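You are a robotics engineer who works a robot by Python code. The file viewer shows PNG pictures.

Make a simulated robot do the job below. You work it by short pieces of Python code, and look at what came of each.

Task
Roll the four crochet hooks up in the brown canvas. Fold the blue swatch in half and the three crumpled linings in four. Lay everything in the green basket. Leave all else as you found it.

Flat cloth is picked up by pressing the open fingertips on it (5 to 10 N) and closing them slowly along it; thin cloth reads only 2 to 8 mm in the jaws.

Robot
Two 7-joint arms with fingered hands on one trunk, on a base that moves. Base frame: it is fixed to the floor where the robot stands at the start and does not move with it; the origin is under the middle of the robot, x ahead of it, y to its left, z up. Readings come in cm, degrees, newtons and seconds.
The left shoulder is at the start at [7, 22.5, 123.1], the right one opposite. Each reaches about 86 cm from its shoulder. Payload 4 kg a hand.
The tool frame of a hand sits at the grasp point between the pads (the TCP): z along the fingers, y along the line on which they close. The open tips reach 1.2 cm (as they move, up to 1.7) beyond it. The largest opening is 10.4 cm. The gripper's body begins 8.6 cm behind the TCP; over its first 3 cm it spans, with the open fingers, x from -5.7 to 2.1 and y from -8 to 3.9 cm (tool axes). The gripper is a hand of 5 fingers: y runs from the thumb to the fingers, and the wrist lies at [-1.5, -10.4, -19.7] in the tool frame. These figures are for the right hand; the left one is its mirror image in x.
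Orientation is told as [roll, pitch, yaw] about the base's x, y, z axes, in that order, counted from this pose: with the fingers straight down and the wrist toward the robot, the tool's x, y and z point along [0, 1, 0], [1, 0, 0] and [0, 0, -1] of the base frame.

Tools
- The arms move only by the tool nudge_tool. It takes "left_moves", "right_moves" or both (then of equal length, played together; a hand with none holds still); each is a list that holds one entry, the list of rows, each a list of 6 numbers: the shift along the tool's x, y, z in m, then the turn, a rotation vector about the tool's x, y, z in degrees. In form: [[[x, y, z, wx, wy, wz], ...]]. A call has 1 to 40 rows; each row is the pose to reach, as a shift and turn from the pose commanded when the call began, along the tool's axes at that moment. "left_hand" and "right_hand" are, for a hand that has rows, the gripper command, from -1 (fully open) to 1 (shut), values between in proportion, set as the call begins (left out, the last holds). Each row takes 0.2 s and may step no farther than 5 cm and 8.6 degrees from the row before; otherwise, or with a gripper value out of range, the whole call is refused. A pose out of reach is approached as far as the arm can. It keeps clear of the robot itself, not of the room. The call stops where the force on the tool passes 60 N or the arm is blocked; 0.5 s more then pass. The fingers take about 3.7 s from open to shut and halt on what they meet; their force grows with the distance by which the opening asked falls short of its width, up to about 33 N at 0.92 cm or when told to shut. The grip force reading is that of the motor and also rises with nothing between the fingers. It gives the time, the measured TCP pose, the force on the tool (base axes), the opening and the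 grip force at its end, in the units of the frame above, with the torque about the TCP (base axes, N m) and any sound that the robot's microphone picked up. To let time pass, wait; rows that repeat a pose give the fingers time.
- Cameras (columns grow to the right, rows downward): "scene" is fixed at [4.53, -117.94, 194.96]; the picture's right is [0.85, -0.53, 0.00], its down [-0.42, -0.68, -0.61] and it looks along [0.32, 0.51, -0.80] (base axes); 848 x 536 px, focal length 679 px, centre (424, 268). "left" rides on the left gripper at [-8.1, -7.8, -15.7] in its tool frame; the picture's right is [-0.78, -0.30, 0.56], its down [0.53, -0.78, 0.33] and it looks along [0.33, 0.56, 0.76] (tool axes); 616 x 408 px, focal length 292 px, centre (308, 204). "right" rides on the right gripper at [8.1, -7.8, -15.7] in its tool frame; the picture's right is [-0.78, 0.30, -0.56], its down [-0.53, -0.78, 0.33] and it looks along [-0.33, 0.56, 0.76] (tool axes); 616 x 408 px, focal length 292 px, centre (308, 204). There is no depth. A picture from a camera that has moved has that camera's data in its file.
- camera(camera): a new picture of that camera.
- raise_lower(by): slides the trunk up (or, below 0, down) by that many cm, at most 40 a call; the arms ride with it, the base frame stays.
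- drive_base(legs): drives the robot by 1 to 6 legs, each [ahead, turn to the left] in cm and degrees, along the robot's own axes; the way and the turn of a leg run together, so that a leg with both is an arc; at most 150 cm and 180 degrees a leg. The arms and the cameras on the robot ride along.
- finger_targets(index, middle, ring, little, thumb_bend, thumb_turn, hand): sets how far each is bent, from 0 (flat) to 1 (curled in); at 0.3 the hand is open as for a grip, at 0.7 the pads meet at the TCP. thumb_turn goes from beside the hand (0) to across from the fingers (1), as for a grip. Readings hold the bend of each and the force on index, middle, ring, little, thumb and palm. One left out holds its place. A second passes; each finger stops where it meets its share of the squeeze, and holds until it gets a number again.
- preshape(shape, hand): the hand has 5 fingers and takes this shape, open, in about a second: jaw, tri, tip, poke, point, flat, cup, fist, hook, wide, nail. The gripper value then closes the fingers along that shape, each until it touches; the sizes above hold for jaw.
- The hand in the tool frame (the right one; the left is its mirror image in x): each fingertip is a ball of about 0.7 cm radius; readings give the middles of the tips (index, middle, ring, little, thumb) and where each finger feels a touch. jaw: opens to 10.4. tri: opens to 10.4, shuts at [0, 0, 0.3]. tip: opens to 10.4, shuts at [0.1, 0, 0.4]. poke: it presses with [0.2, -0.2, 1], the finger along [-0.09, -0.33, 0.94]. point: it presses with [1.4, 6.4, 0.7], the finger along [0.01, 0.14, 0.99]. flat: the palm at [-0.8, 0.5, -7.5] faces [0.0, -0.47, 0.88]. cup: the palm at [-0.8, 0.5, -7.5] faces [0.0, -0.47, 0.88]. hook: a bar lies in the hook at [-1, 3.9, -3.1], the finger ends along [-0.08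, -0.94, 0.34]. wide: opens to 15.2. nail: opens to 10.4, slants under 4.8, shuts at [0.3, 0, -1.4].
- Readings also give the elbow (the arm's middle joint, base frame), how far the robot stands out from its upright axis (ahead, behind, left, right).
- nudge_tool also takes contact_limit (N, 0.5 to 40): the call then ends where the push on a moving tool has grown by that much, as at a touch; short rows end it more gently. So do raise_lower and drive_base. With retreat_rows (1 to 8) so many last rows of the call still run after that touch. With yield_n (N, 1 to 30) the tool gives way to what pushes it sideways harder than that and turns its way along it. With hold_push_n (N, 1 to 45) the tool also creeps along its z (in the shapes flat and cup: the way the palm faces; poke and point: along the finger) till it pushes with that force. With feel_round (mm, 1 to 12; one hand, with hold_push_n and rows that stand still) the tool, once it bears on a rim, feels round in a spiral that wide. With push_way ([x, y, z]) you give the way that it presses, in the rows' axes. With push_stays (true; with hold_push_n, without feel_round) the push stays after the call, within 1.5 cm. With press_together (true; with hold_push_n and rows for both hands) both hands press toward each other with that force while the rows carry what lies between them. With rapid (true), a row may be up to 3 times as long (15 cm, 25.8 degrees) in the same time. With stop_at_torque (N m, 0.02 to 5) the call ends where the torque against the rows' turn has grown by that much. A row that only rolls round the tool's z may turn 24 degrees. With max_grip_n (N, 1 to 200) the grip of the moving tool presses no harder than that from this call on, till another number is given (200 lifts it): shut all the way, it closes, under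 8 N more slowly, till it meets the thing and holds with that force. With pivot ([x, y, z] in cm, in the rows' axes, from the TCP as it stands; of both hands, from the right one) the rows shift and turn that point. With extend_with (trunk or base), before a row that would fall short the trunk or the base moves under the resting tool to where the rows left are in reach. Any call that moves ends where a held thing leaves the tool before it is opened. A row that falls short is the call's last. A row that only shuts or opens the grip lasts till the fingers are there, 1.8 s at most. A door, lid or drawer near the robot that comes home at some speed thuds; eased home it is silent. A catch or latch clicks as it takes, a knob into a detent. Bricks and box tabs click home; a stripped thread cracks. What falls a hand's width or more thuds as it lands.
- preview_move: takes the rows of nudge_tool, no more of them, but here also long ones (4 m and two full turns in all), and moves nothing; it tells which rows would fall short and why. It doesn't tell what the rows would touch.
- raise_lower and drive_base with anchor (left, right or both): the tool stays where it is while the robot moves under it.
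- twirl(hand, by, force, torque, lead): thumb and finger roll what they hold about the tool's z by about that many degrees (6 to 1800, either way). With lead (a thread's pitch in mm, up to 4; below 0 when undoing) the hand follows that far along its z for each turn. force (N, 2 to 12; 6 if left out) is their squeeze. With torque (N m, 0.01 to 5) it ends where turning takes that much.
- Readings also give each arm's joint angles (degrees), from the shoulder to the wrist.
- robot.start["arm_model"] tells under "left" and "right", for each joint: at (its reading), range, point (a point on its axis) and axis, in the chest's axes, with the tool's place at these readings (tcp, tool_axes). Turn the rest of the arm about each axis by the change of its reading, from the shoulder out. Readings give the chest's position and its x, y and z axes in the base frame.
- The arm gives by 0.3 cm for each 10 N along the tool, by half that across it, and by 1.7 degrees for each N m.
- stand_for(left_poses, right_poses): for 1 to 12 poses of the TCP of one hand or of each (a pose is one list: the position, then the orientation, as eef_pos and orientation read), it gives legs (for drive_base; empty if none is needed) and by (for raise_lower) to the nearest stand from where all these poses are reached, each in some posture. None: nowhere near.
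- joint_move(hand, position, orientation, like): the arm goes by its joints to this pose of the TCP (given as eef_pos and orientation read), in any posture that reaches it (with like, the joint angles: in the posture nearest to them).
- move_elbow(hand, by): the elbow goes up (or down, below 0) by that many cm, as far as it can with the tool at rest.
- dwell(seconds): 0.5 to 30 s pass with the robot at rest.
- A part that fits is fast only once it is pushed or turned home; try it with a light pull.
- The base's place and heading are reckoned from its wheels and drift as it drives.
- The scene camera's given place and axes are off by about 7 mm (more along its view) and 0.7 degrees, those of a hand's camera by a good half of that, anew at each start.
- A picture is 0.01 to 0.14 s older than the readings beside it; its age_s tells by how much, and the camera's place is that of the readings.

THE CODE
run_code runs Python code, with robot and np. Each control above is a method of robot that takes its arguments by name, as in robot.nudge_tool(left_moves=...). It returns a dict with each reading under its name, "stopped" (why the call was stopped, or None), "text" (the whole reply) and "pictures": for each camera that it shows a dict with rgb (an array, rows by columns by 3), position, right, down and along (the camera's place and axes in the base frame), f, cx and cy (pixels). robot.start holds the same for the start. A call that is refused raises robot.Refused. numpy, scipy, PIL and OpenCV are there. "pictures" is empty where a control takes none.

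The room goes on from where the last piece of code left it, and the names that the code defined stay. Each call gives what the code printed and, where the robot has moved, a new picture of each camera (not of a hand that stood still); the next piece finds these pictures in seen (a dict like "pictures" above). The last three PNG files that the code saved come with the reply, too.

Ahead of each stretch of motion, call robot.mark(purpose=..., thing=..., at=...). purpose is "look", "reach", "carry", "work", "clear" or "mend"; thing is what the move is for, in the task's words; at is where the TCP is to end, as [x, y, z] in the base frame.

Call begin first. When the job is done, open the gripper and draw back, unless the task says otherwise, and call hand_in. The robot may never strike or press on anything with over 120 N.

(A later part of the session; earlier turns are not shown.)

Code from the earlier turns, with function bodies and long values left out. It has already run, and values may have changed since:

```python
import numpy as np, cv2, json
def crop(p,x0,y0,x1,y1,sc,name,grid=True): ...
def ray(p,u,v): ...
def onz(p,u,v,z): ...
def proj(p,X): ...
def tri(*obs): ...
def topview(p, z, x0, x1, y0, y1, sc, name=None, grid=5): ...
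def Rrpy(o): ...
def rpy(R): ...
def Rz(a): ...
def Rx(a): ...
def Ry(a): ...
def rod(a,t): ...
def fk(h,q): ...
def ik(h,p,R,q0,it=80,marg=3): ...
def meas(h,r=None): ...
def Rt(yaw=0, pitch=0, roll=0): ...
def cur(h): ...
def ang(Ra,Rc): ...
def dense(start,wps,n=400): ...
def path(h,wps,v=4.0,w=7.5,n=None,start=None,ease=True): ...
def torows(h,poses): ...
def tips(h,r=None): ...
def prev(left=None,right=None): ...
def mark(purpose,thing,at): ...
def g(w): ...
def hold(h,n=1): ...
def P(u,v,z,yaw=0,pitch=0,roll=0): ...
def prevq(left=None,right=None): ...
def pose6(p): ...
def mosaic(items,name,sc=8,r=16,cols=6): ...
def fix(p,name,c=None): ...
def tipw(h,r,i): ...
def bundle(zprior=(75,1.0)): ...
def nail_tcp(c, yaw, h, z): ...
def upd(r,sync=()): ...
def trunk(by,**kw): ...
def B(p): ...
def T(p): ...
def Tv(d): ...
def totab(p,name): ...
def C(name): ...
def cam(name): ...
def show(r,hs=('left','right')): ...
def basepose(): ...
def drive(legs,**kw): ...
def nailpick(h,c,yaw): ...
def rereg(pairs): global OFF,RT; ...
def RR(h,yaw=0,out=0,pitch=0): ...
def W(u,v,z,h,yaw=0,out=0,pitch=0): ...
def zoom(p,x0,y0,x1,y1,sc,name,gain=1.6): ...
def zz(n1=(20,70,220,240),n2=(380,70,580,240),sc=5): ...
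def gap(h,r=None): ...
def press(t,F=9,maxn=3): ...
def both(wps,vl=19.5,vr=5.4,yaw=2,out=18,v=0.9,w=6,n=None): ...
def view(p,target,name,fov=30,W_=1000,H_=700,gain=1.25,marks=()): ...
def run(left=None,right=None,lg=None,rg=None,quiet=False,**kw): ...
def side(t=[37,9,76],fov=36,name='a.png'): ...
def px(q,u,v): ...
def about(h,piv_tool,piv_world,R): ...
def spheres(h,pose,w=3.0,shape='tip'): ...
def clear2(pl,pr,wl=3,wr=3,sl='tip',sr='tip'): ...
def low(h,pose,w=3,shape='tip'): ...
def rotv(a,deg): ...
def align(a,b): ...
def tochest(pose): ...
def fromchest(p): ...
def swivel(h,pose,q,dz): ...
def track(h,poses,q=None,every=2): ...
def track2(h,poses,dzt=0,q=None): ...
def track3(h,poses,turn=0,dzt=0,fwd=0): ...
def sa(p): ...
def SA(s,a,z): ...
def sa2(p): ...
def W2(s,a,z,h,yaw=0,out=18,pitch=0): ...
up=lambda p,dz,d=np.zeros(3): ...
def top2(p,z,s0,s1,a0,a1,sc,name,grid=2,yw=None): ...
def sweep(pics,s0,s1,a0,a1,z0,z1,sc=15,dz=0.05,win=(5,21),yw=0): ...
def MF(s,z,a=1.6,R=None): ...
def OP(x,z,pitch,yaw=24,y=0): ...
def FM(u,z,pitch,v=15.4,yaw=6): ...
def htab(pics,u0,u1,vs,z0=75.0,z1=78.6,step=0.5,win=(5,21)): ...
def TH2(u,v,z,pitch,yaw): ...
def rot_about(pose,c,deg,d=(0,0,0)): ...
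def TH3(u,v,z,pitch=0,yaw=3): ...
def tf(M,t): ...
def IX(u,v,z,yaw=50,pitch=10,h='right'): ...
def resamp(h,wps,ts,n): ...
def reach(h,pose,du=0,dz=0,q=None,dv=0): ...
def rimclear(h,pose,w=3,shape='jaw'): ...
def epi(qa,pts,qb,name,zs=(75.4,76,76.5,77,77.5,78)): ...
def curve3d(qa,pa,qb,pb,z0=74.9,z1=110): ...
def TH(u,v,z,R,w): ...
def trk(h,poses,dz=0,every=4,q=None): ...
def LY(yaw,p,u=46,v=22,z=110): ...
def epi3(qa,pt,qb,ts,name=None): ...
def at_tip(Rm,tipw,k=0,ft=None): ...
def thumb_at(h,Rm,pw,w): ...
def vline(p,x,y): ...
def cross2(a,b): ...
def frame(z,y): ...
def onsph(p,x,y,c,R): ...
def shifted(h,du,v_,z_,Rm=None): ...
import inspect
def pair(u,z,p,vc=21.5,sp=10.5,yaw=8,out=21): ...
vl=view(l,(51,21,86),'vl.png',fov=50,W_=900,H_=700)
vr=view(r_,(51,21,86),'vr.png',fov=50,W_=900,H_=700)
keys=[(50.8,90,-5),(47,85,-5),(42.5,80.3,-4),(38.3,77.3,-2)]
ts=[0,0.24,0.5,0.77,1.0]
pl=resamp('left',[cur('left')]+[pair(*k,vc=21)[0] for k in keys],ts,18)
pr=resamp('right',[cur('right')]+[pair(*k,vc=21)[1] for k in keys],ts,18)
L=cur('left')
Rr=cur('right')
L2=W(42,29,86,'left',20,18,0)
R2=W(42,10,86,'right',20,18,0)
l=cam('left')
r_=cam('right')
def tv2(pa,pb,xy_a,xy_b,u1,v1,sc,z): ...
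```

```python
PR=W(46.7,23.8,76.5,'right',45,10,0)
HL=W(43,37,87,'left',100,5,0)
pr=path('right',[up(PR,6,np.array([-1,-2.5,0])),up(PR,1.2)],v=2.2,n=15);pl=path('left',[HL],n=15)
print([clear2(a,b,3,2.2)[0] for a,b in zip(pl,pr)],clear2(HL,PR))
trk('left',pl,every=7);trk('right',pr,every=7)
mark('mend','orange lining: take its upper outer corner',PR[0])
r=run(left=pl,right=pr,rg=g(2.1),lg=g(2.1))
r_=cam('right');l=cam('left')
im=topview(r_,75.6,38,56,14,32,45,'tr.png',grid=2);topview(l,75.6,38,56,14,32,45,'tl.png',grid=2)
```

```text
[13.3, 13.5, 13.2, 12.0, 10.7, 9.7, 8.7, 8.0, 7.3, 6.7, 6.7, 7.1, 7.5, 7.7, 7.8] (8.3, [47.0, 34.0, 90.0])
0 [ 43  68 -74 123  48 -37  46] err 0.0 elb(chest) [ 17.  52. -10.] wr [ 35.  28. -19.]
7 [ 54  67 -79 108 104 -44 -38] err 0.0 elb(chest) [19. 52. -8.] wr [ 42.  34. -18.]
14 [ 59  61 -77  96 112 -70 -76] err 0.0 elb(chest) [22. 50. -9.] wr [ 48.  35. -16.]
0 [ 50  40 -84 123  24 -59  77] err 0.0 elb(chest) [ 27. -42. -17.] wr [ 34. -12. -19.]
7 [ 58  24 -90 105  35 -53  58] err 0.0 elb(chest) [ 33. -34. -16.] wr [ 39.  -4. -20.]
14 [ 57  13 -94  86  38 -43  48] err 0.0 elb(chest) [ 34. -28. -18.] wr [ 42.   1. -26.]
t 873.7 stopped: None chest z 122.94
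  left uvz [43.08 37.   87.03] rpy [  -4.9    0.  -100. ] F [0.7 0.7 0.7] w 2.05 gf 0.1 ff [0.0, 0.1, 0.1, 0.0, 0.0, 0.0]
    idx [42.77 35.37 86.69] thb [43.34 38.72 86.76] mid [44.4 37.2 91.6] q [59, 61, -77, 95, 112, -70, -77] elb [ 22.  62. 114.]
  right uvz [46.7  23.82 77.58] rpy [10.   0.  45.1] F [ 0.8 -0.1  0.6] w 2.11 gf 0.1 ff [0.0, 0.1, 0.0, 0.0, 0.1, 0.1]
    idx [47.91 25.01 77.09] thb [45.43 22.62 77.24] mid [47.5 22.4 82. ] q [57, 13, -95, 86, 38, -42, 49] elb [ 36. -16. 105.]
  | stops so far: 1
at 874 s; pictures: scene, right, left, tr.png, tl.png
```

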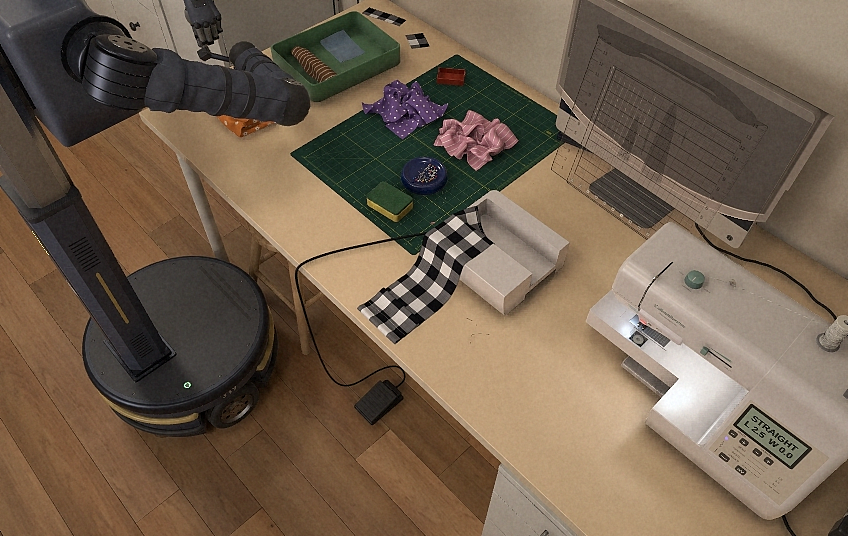

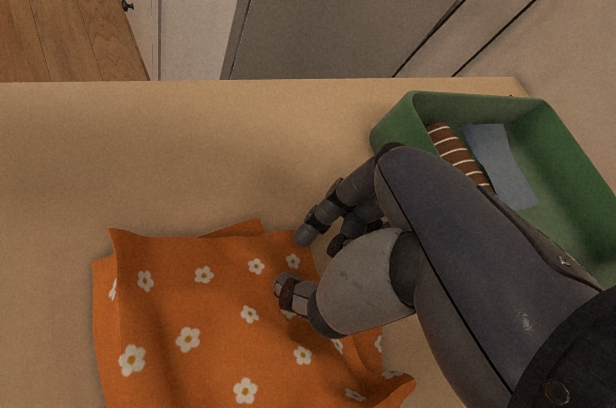

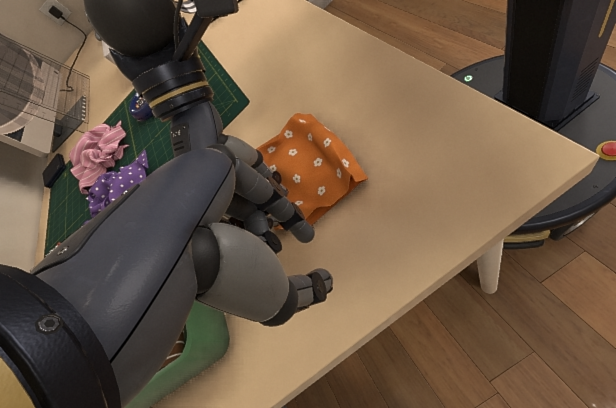

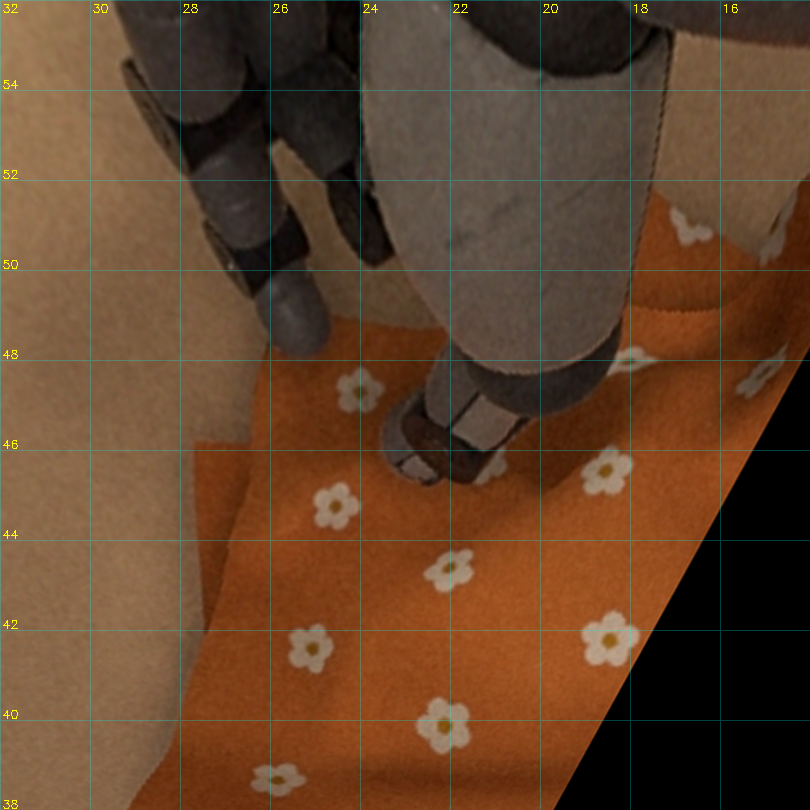

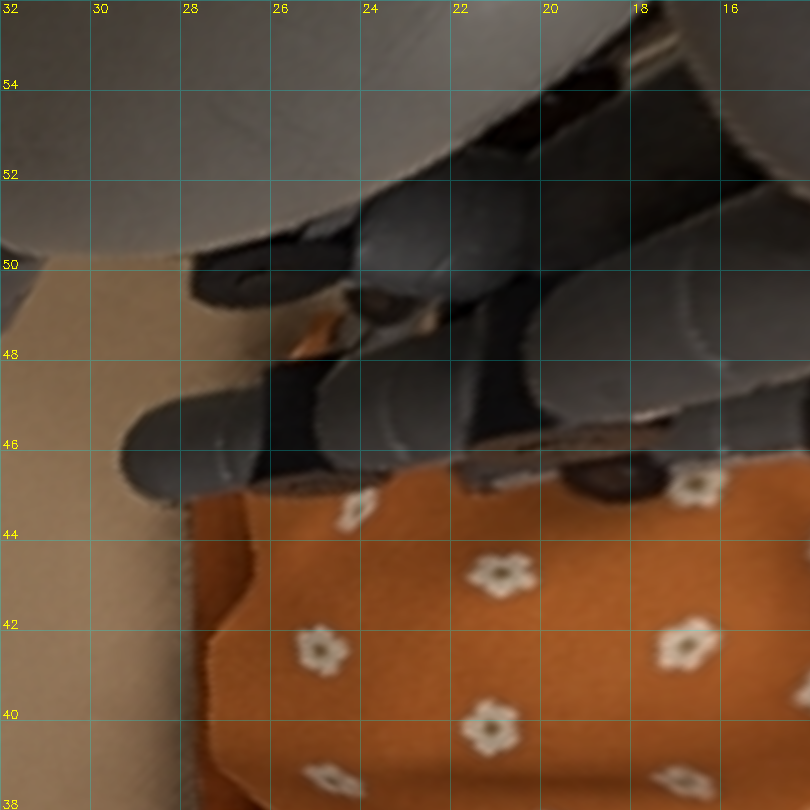

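```python
r=press({'right':PR},8)
r=run(right=hold('right',10),rg=1,hold_push_n=7,max_grip_n=7.9)
c=cur('right')
r=run(right=[c]+path('right',[up(c,4,np.array([-0.5,-1,0]))],v=1.0,n=6),rg=1,max_grip_n=16)
print(r['right_fingertips'])
r_=cam('right');view(r_,cur('right')[0],'vr.png',fov=45,W_=900,H_=700)
```

```text
t 875.0 stopped: None chest z 122.94
  right uvz [46.55 23.94 76.24] rpy [10.1  0.  45.2] F [-0.5 -2.3  6.7] w 2.16 gf 4.7 ff [0.1, 0.0, 0.1, 0.0, 0.1, 0.0]
    idx [47.38 25.01 75.95] thb [45.4  22.78 76.07] mid [47.5 22.6 80.8] q [55, 12, -95, 83, 37, -41, 48] elb [ 35. -16. 104.]
  | stops so far: 1
t 878.0 stopped: None chest z 122.94
  right uvz [46.53 24.   76.37] rpy [10.2 -0.1 45.2] F [-1.4 -1.9  7.4] w 0.0 gf 7.9 ff [0.1, 0.1, 0.0, 0.0, 0.0, 0.1]
    idx [46.54 24.42 76.04] thb [46.04 23.62 75.9 ] mid [47.7 22.6 82. ] q [55, 12, -95, 84, 37, -41, 48] elb [ 35. -16. 104.]
  | stops so far: 1
t 879.9 stopped: None chest z 122.94
  right uvz [46.17 22.91 80.02] rpy [10.  -0.1 45. ] F [ 0.8 -0.8  0. ] w 0.0 gf 2.8 ff [0.1, 0.0, 0.0, 0.1, 0.1, 0.1]
    idx [46.19 23.33 79.68] thb [45.62 22.3  79.68] mid [47.1 21.4 85.3] q [58, 16, -93, 91, 38, -46, 49] elb [ 36. -18. 106.]
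  | stops so far: 1
[[0.22, 0.31, 0.38], [-0.83, -0.42, -5.46], [-2.52, -0.58, -6.11], [-3.52, -0.77, -6.72], [-0.1, -0.82, 0.33]]
at 880 s; pictures: scene, right, vr.png
```

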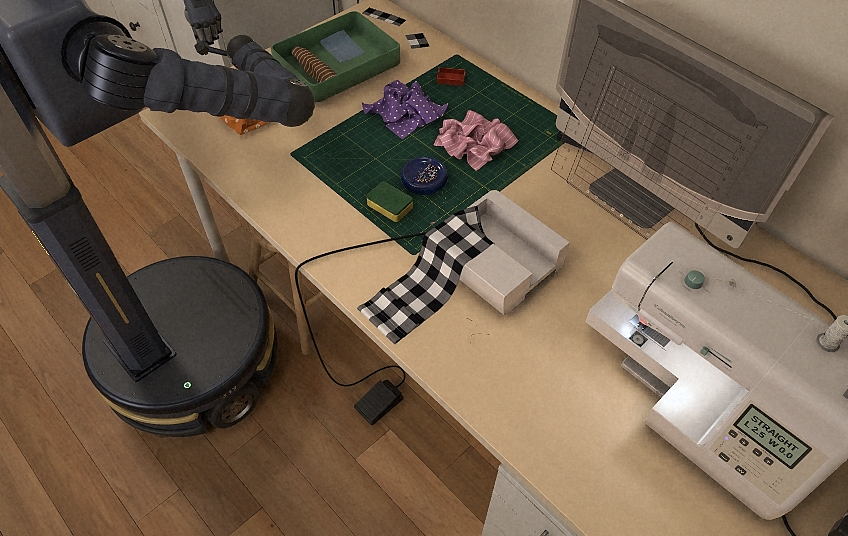

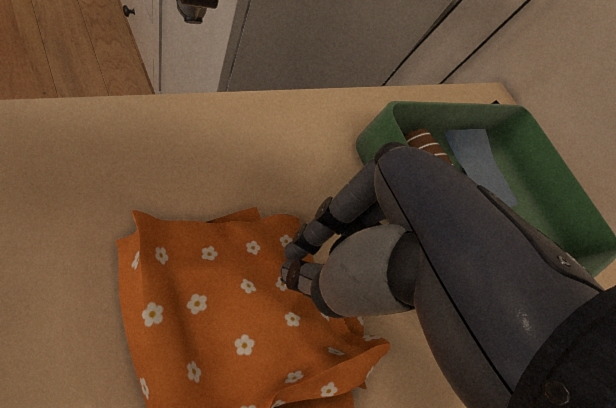

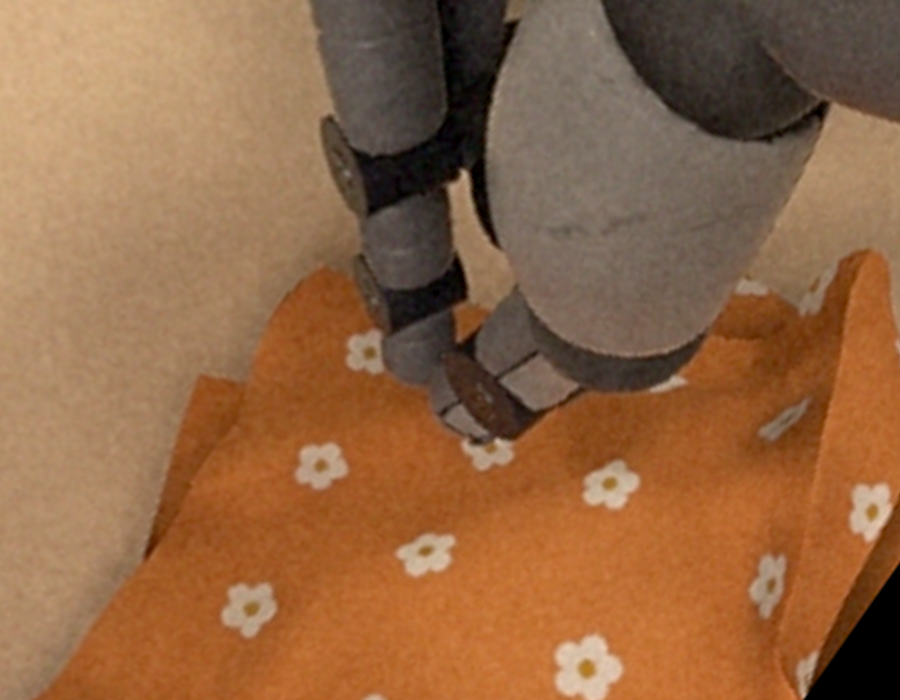

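```python
PR=W(46.45,23.3,76.5,'right',45,6,0)
r=run(right=path('right',[up(PR,2.5),up(PR,1.0)],v=0.8,n=7),rg=g(3.3),quiet=True)
r=press({'right':PR},8)
r=run(right=hold('right',13),rg=1,hold_push_n=7,max_grip_n=7.9)
c=cur('right')
r=run(right=[c,c]+path('right',[up(c,4,np.array([-0.5,-1,0]))],v=1.0,n=6),rg=1,max_grip_n=16)
print(r['right_fingertips'])
r_=cam('right');_=view(r_,cur('right')[0],'vr.png',fov=45,W_=900,H_=700)
```

```text
t 882.6 stopped: None chest z 122.95
  right uvz [46.41 23.42 76.39] rpy [ 5.9  0.  45.2] F [ 0.8 -2.3  9.2] w 3.28 gf 0.1 ff [0.0, 0.1, 0.0, 0.0, 0.0, 0.1]
    idx [47.95 25.23 76.07] thb [44.7  21.69 76.04] mid [47.  22.2 81. ] q [54, 12, -94, 86, 32, -46, 50] elb [ 35. -16. 104.]
  | stops so far: 1
t 887.4 stopped: None chest z 122.95
  right uvz [46.41 23.42 76.46] rpy [ 5.9 -0.3 45.1] F [ 1.2 -1.5  8.1] w 0.0 gf 7.1 ff [0.0, 0.0, 0.1, 0.0, 0.0, 0.0]
    idx [46.38 23.82 76.07] thb [45.51 22.71 76.03] mid [47.2 22.2 82.2] q [54, 12, -94, 86, 32, -46, 50] elb [ 35. -16. 104.]
  | stops so far: 1
t 889.3 stopped: None chest z 122.94
  right uvz [45.91 22.41 80.15] rpy [ 5.9 -0.2 45.1] F [ 0.   0.1 -0.9] w 0.0 gf 16.0 ff [0.1, 0.1, 0.1, 0.0, 0.0, 0.0]
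    idx [45.83 22.76 79.79] thb [45.08 21.7  79.79] mid [46.7 21.2 85.9] q [57, 15, -92, 94, 33, -51, 50] elb [ 36. -18. 105.]
  | stops so far: 1
[[0.27, 0.19, 0.39], [-0.82, -0.31, -5.82], [-2.45, -0.43, -6.54], [-3.69, -0.6, -7.1], [0.05, -1.09, 0.36]]
at 890 s; pictures: scene, right, vr.png
```

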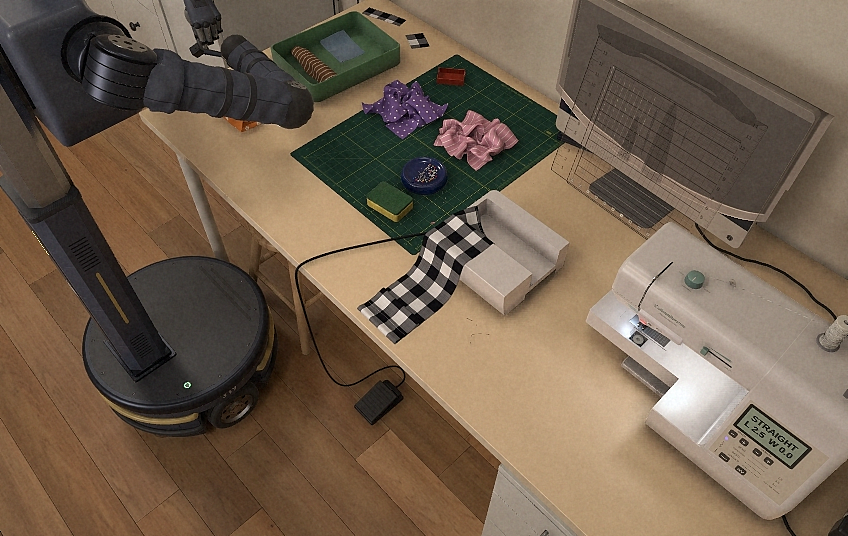

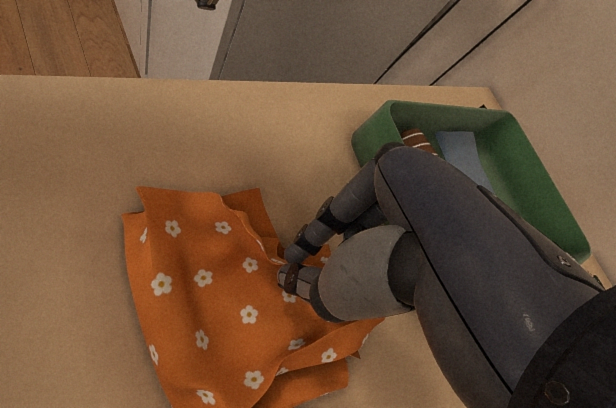

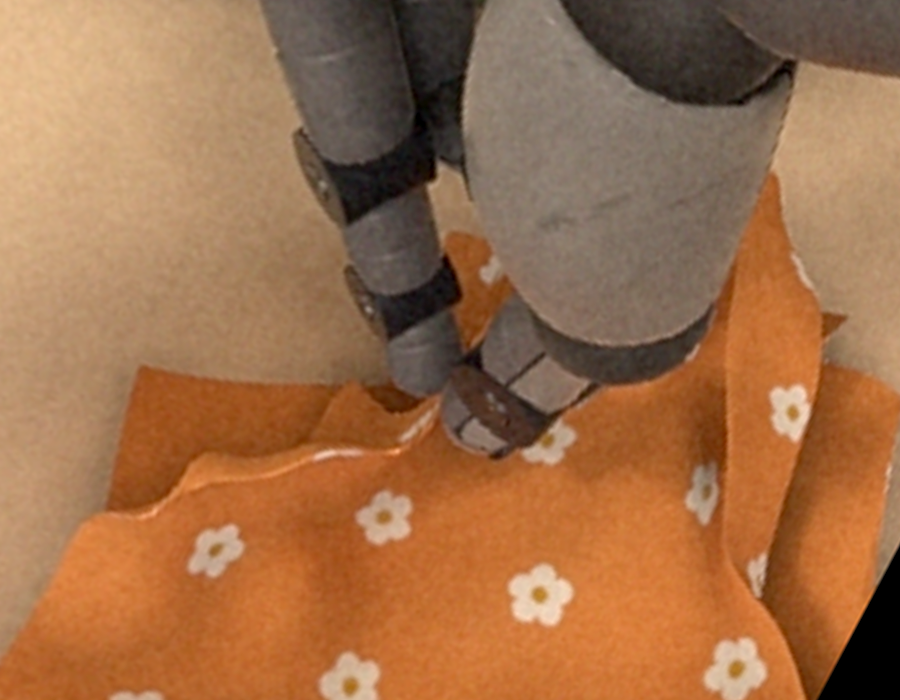

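```python
PL=W(44.0,25.0,76.4,'left',112,0,0)
for a in [(42,17,81,20,30,0),(41,16,81,10,30,0),(43,15,82,20,30,0),(41,14,82,10,30,0),(43,13,83,10,25,0)]:
    Rr=W(a[0],a[1],a[2],'right',*a[3:]);print(a,clear2(PL,Rr,3.3,0),clear2(up(PL,4),Rr,3.3,0),reach('right',Rr),round(np.linalg.norm(Rr[0]-[37.7,28,78]),1))
for y in (100,112,125):print(reach('left',W(44,25,76.4,'left',y,0,0)),reach('left',W(44,25,76.4,'left',y,-12,0)),reach('left',W(44,25,76.4,'left',y,12,0)))
```

```text
(42, 17, 81, 20, 30, 0) (1.8, [42.0, 21.0, 80.0]) (2.8, [42.0, 22.0, 83.0]) ([39, 32, -80, 109, 20, -45, 77], 0.0, [26.0, -38.0, -22.0]) 12.2
(41, 16, 81, 10, 30, 0) (2.9, [42.0, 21.0, 80.0]) (3.8, [42.0, 21.0, 84.0]) ([33, 32, -78, 114, 8, -54, 89], 0.0, [23.0, -38.0, -24.0]) 12.8
(43, 15, 82, 20, 30, 0) (4.0, [47.0, 22.0, 84.0]) (4.3, [42.0, 21.0, 84.0]) ([41, 35, -80, 111, 24, -44, 76], 0.0, [26.0, -40.0, -21.0]) 14.6
(41, 14, 82, 10, 30, 0) (5.0, [42.0, 21.0, 80.0]) (5.3, [42.0, 21.0, 84.0]) ([34, 36, -77, 117, 10, -53, 89], 0.0, [23.0, -40.0, -23.0]) 14.9
(43, 13, 83, 10, 25, 0) (6.1, [47.0, 22.0, 84.0]) (6.1, [42.0, 21.0, 84.0]) ([39, 35, -78, 117, 14, -58, 86], 0.0, [25.0, -40.0, -22.0]) 16.7
([52, 43, -83, 89, 99, -52, -71], 0.0, [27.0, 44.0, -16.0]) ([49, 48, -83, 98, 90, -40, -71], 0.0, [25.0, 46.0, -15.0]) ([54, 37, -83, 79, 106, -64, -71], 0.0, [29.0, 41.0, -16.0])
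([53, 40, -83, 85, 102, -61, -83], 0.0, [28.0, 42.0, -16.0]) ([49, 46, -82, 93, 97, -49, -87], 0.0, [26.0, 45.0, -16.0]) ([55, 33, -84, 74, 106, -72, -80], 0.0, [31.0, 39.0, -16.0])
([54, 36, -83, 80, 103, -69, -94], 0.0, [30.0, 40.0, -16.0]) ([50, 43, -81, 88, 102, -59, -101], 0.0, [27.0, 43.0, -16.0]) ([57, 29, -85, 69, 105, -79, -90], 0.0, [32.0, 37.0, -16.0])
at 890 s; pictures: none, as the robot has not moved
```

```python
PL=W(44.2,24.8,76.4,'left',118,-6,0)
RH=W(42,16.3,81.5,'right',15,30,0)
mark('mend','orange lining: take its lower outer corner',PL[0])
pr=path('right',[RH],n=12);pl=path('left',[up(PL,6.5,np.array([0,3,0])),up(PL,3.5,np.array([0,0.8,0]))],n=12)
print([clear2(a,b,3.3,0)[0] for a,b in zip(pl,pr)])
r=run(left=pl,right=pr,lg=g(3.2))
r_=cam('right');l=cam('left')
im=topview(r_,75.3,36,54,14,32,45,'tr.png',grid=2);_=topview(l,75.3,36,54,14,32,45,'tl.png',grid=2)
```

```text
[7.7, 7.3, 6.7, 6.2, 5.8, 5.6, 5.3, 4.8, 4.4, 4.2, 4.2, 4.0]
t 892.7 stopped: None chest z 122.88
  left uvz [44.25 25.62 79.85] rpy [   6.1    0.  -117.8] F [ 1.1  2.  -0.7] w 3.04 gf 0.1 ff [0.1, 0.0, 0.0, 0.0, 0.0, 0.1]
    idx [43.2  23.6  79.41] thb [45.36 27.69 79.53] mid [44.8 25.8 84.6] q [54, 44, -80, 91, 102, -62, -88] elb [ 27.  56. 109.]
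  right uvz [41.96 16.28 81.39] rpy [30.   0.1 14.9] F [ 1.3 -0.6 -1.5] w 0.0 gf 16.4 ff [0.0, 0.0, 0.0, 0.0, 0.0, 0.0]
    idx [42.03 16.74 81.19] thb [40.85 16.21 81.11] mid [42.6 12.7 86. ] q [36, 32, -78, 112, 15, -50, 82] elb [ 26. -27. 100.]
  | stops so far: 1
at 893 s; pictures: scene, right, left, tr.png, tl.png
```

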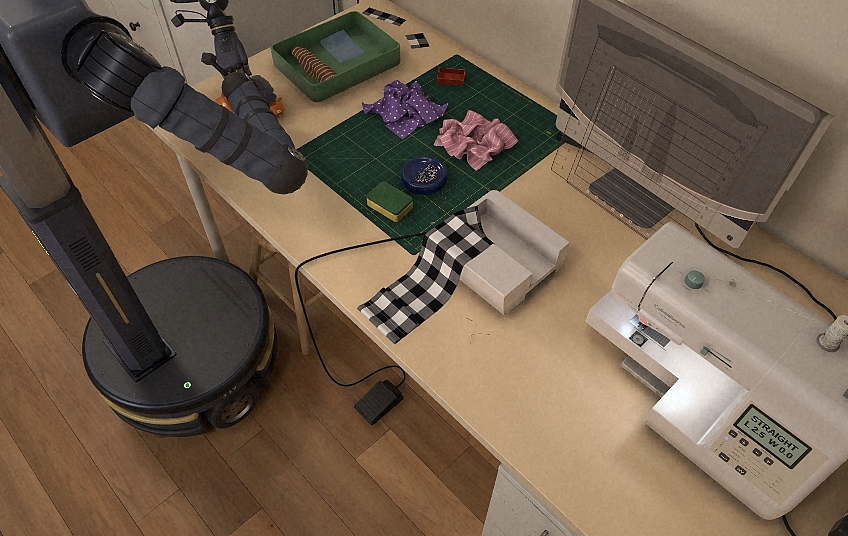

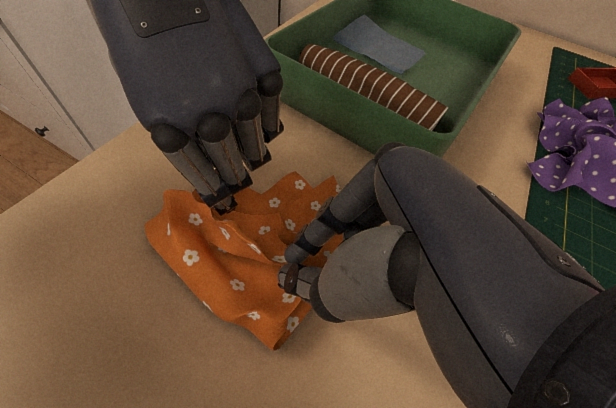

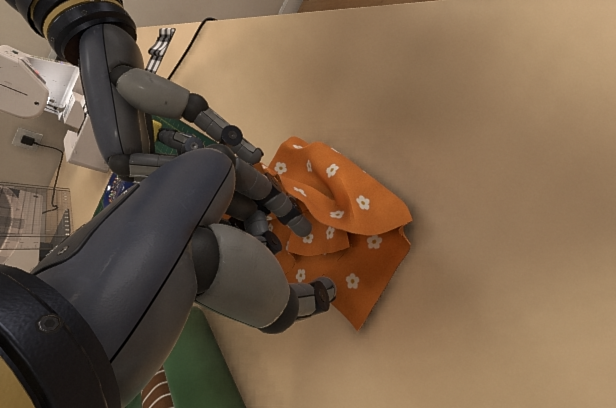

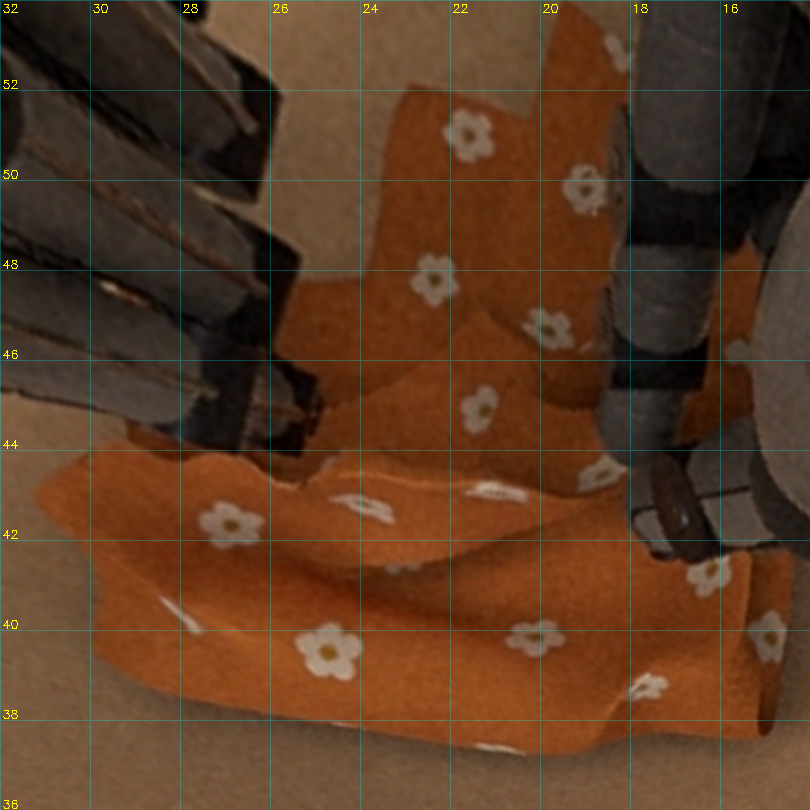

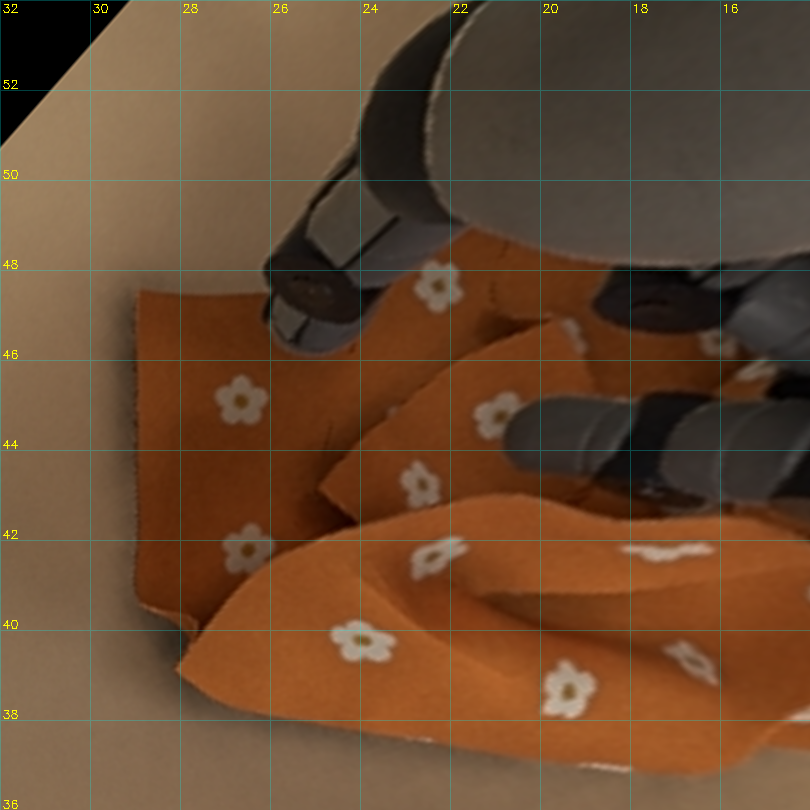

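```python
print([j['range'] for j in robot.start['arm_model']['left']['joints']] if 'joints' in robot.start['arm_model']['left'] else robot.start['arm_model']['left'].keys())
for y in (135,145,155):
    for o in (0,10,20):
        Pq=W(44.7,27.1,76.4,'left',y,o,0);print(y,o,reach('left',Pq),clear2(Pq,cur('right'),3,0),rimclear('left',Pq,3,'tip'))
print(l['position'],r_['position'])
print(tv2(l,r_,(555,320),(485,305),54,32,45,75.3),tv2(l,r_,(500,415),(480,408),54,32,45,75.3),tv2(l,r_,(438,286),(435,279),54,32,45,75.3))
```

```text
dict_keys(['at', 'range', 'point', 'axis', 'slides', 'tcp', 'tool_axes'])
135 0 ([56, 35, -84, 75, 104, -77, -105], 0.0, [31.0, 40.0, -16.0]) (4.3, [46.0, 23.0, 84.0]) 9.3
135 10 ([59, 28, -87, 67, 105, -84, -101], 0.0, [33.0, 36.0, -15.0]) (3.6, [47.0, 22.0, 84.0]) 7.8
135 20 ([60, 21, -89, 56, 106, -92, -98], 0.0, [34.0, 33.0, -16.0]) (3.3, [48.0, 21.0, 83.0]) 6.0
145 0 ([58, 32, -85, 72, 103, -82, -112], 0.0, [32.0, 38.0, -15.0]) (4.0, [45.0, 23.0, 84.0]) 9.0
145 10 ([60, 25, -89, 65, 103, -88, -107], 0.0, [34.0, 35.0, -15.0]) (3.0, [46.0, 22.0, 84.0]) 7.6
145 20 ([61, 18, -92, 55, 103, -95, -104], 0.0, [35.0, 31.0, -15.0]) (2.4, [47.0, 21.0, 83.0]) 6.1
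155 0 ([59, 29, -87, 70, 102, -86, -120], 0.0, [33.0, 37.0, -15.0]) (3.7, [45.0, 22.0, 82.0]) 8.7
155 10 ([61, 23, -91, 63, 101, -92, -114], 0.0, [34.0, 33.0, -15.0]) (2.6, [45.0, 21.0, 83.0]) 7.6
155 20 ([62, 16, -94, 55, 100, -98, -111], 0.0, [35.0, 30.0, -15.0]) (1.7, [45.0, 20.0, 83.0]) 6.3
[39.49907263 36.90426274 94.30722982] [35.40205923 13.26609922 98.19669936]
(array([46.48, 20.78, 76.56]), [0.08, 0.08]) (array([44.72, 21.2 , 75.68]), [0.05, 0.05]) (array([47.68, 22.3 , 75.37]), [0.07, 0.07])
at 893 s; pictures: none, as the robot has not moved
```

```python
print(robot.start['arm_model']['left']['range'])
PL=W(44.6,27.4,76.4,'left',158,-6,0)
print(reach('left',PL),clear2(PL,cur('right'),3,0))
pl=path('left',[up(PL,1.2)],n=9)
print(robot.preview_move(left_moves=[torows('left',pl)])['text'])
```

```text
[[-66.0, 170.0], [-23.0, 147.0], [-147.0, 147.0], [2.0, 144.0], [-164.0, 164.0], [-115.0, 115.0], [-172.0, 172.0]]
([58, 32, -86, 72, 102, -85, -126], 0.0, [32.0, 38.0, -15.0]) (4.3, [44.0, 23.0, 80.0])
every row is in reach
left fingertips at the last pose, as now bent (base frame): [[37.1, 34.4, 77.2], [39.5, 35.5, 82.3], [40.6, 34.4, 83.3], [41.3, 33.5, 84.1], [41.0, 37.0, 77.3]]
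at 896 s; pictures: scene
```

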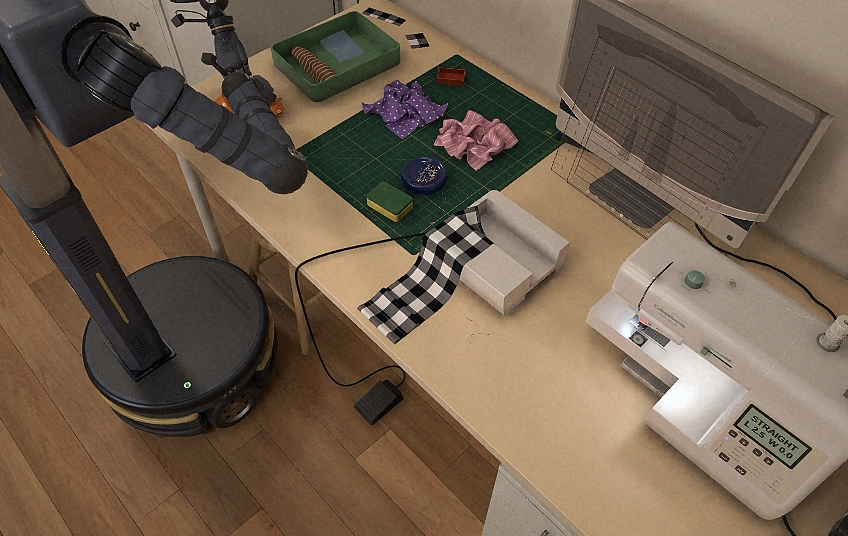

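```python
PL=W(44.65,27.4,76.4,'left',158,-6,0)
pl=path('left',[up(PL,1.6,np.array([1.3,0.3,0])),up(PL,0.7)],n=10)
r=run(left=pl,lg=g(3.0),quiet=True)
r=press({'left':PL},8)
r=run(left=hold('left',13),lg=1,hold_push_n=7,max_grip_n=7.9)
c=cur('left')
r=run(left=[c,c]+path('left',[(c[0]+[0,1,4],RR('left',140,-3,0))],v=1.0,n=7),lg=1,max_grip_n=16)
print(r['left_fingertips'])
r_=cam('right');l=cam('left');_=view(l,cur('left')[0],'vl.png',fov=45,W_=900,H_=700);_=view(r_,cur('left')[0],'vr.png',fov=45,W_=900,H_=700)
```

```text
t 900.7 stopped: None chest z 122.9
  left uvz [44.68 27.39 76.24] rpy [   5.9    0.  -158. ] F [-0.2  1.9  5.8] w 3.06 gf 0.1 ff [0.7, 0.0, 0.0, 0.1, 2.1, 0.1]
    idx [42.62 26.52 75.81] thb [46.79 28.25 75.92] mid [45.2 27.2 81. ] q [58, 31, -85, 72, 102, -85, -126] elb [ 31.  50. 107.]
  | left_touch: [[-0.28, 2.39, 1.18], -, -, -, [-0.4, -2.56, 1.18]] | stops so far: 1
t 905.4 stopped: None chest z 122.9
  left uvz [44.67 27.29 76.29] rpy [   6.    0. -158.] F [-0.8  0.9  7.7] w 0.0 gf 8.3 ff [0.1, 0.0, 0.0, 0.0, 5.5, 0.0]
    idx [44.02 27.24 75.78] thb [45.43 27.46 75.89] mid [45.  27.1 82.3] q [57, 31, -85, 72, 102, -85, -126] elb [ 31.  50. 107.]
  | left_touch: [-, -, -, -, [-0.23, -1.14, 1.28]] | stops so far: 1
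t 907.7 stopped: None chest z 122.9
  left uvz [44.7  28.38 80.09] rpy [   2.9    0.2 -139.8] F [0.2 1.2 0.1] w 0.0 gf 7.2 ff [0.1, 0.1, 0.0, 0.0, 0.0, 0.0]
    idx [44.28 28.14 79.63] thb [45.44 28.73 79.67] mid [45.3 28.  86.1] q [58, 39, -81, 81, 104, -80, -107] elb [ 30.  53. 109.]
  | stops so far: 1
[[-0.12, 0.48, 0.45], [0.95, -0.24, -5.98], [2.47, -0.45, -6.49], [3.6, -0.56, -6.98], [0.19, -0.79, 0.43]]
at 908 s; pictures: scene, left, vl.png, vr.png
```

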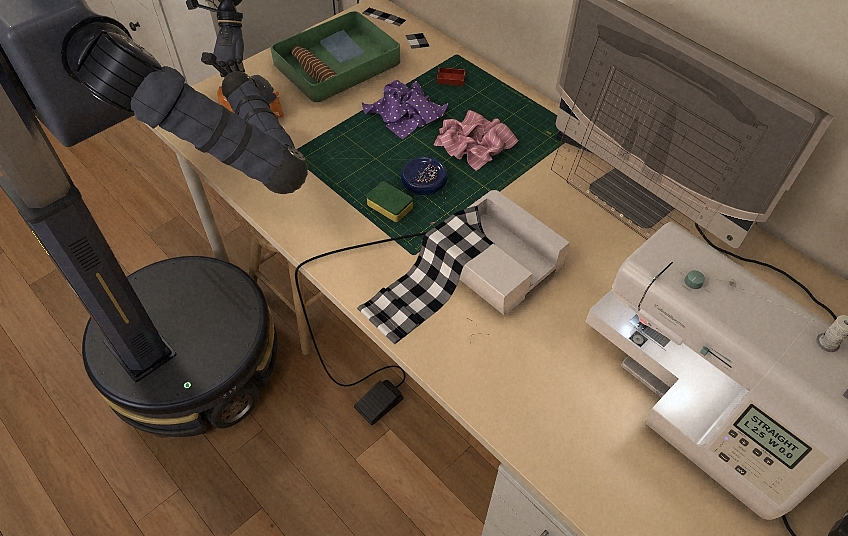

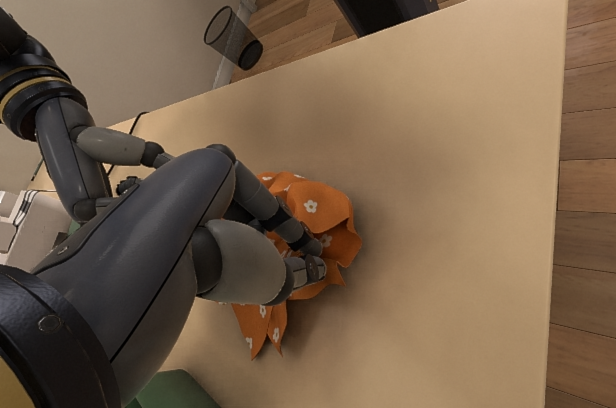

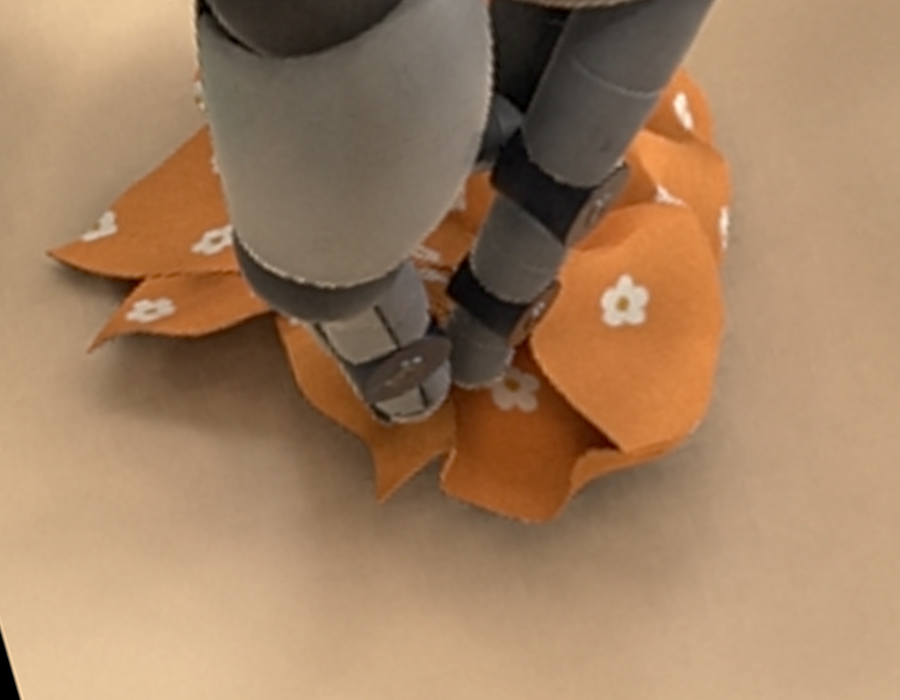

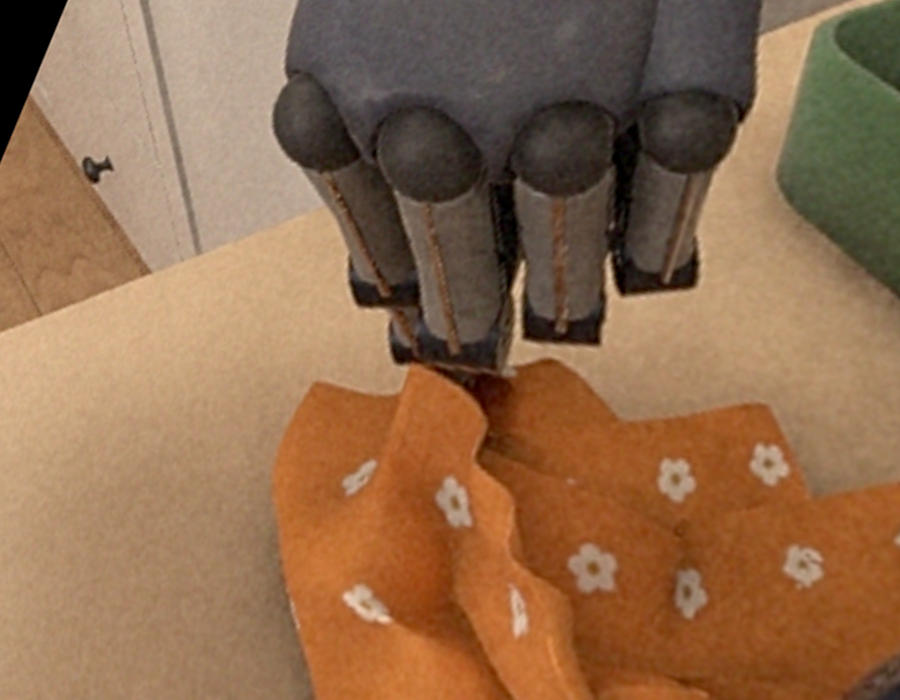

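```python
mark('mend','orange lining: hang it open by two corners',(53,21,103.5))
wl=[cur('left'),W(45,29.5,87,'left',110,0,0),W(48,30.3,96,'left',80,3,0),W(52.5,30.6,103.5,'left',62,5,0)]
wr=[cur('right'),W(43.5,14,88,'right',18,26,0),W(47.5,11.8,96.5,'right',22,22,0),W(52.5,11.2,103.5,'right',25,18,0)]
ts=[0,0.3,0.66,1]
pl=resamp('left',wl,ts,24);pr=resamp('right',wr,ts,24)
trk('left',pl,every=8);trk('right',pr,every=8);print(min(clear2(a,b,0,0)[0] for a,b in zip(pl,pr)))
r=run(left=pl,right=pr,lg=1,rg=1,max_grip_n=16)
print(r['left_fingertips'],r['right_fingertips'])
s=cam('scene');r_=cam('right');l=cam('left');_=view(s,(52,21,90),'sv.png',fov=24);_=view(l,(52,21,92),'vl.png',fov=70,W_=900,H_=700);_=view(r_,(52,21,92),'vr.png',fov=70,W_=900,H_=700)
```

```text
0 [  58   40  -81   82  105  -80 -105] err 0.0 elb(chest) [ 30.  42. -14.] wr [ 53.  23. -23.]
8 [ 60  52 -76  97 106 -69 -73] err 0.0 elb(chest) [ 26.  47. -10.] wr [ 50.  27. -15.]
16 [ 69  57 -72 103 104 -64 -37] err 0.0 elb(chest) [25. 49. -6.] wr [49. 29. -5.]
23 [ 76  56 -71 100 101 -65 -22] err 0.0 elb(chest) [27. 49. -4.] wr [51. 29.  0.]
0 [ 37  33 -78 113  16 -50  82] err 0.0 elb(chest) [ 25. -39. -23.] wr [ 34.  -9. -25.]
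8 [ 48  37 -76 120  30 -58  76] err 0.0 elb(chest) [ 28. -41. -18.] wr [ 36. -11. -17.]
16 [ 64  38 -72 118  51 -64  64] err 0.0 elb(chest) [ 32. -41. -12.] wr [ 41. -12.  -7.]
23 [ 71  35 -70 111  61 -67  56] err 0.0 elb(chest) [ 34. -40.  -8.] wr [ 45. -12.  -1.]
6.1
t 913.6 stopped: None chest z 122.82
  left uvz [ 52.55  30.58 103.54] rpy [ -4.7   0.1 -62. ] F [ 0.6  0.8 -0.9] w 0.0 gf 7.5 ff [0.1, 0.0, 0.1, 0.0, 0.1, 0.0]
    idx [ 52.64  30.08 103.1 ] thb [ 52.39  31.4  103.12] mid [ 53.7  31.5 109.4] q [77, 56, -72, 100, 101, -65, -22] elb [ 26.  60. 119.]
  right uvz [ 52.49  11.28 103.36] rpy [18.1 -0.2 24.7] F [-1.  -0.1 -0.7] w 0.0 gf 16.0 ff [0.0, 0.0, 0.0, 0.1, 0.0, 0.1]
    idx [ 52.51  11.7  103.07] thb [ 51.44  10.97 103.03] mid [ 53.3   8.8 108.6] q [72, 35, -70, 111, 61, -67, 57] elb [ 36. -28. 115.]
  | stops so far: 1
[[-0.12, 0.48, 0.45], [0.95, -0.24, -5.98], [2.47, -0.45, -6.49], [3.6, -0.56, -6.98], [0.28, -0.8, 0.4]] [[0.27, 0.19, 0.39], [-0.82, -0.31, -5.82], [-2.45, -0.43, -6.54], [-3.69, -0.6, -7.1], [0.05, -1.09, 0.36]]
at 914 s; pictures: scene, right, left, sv.png, vl.png, vr.png
```

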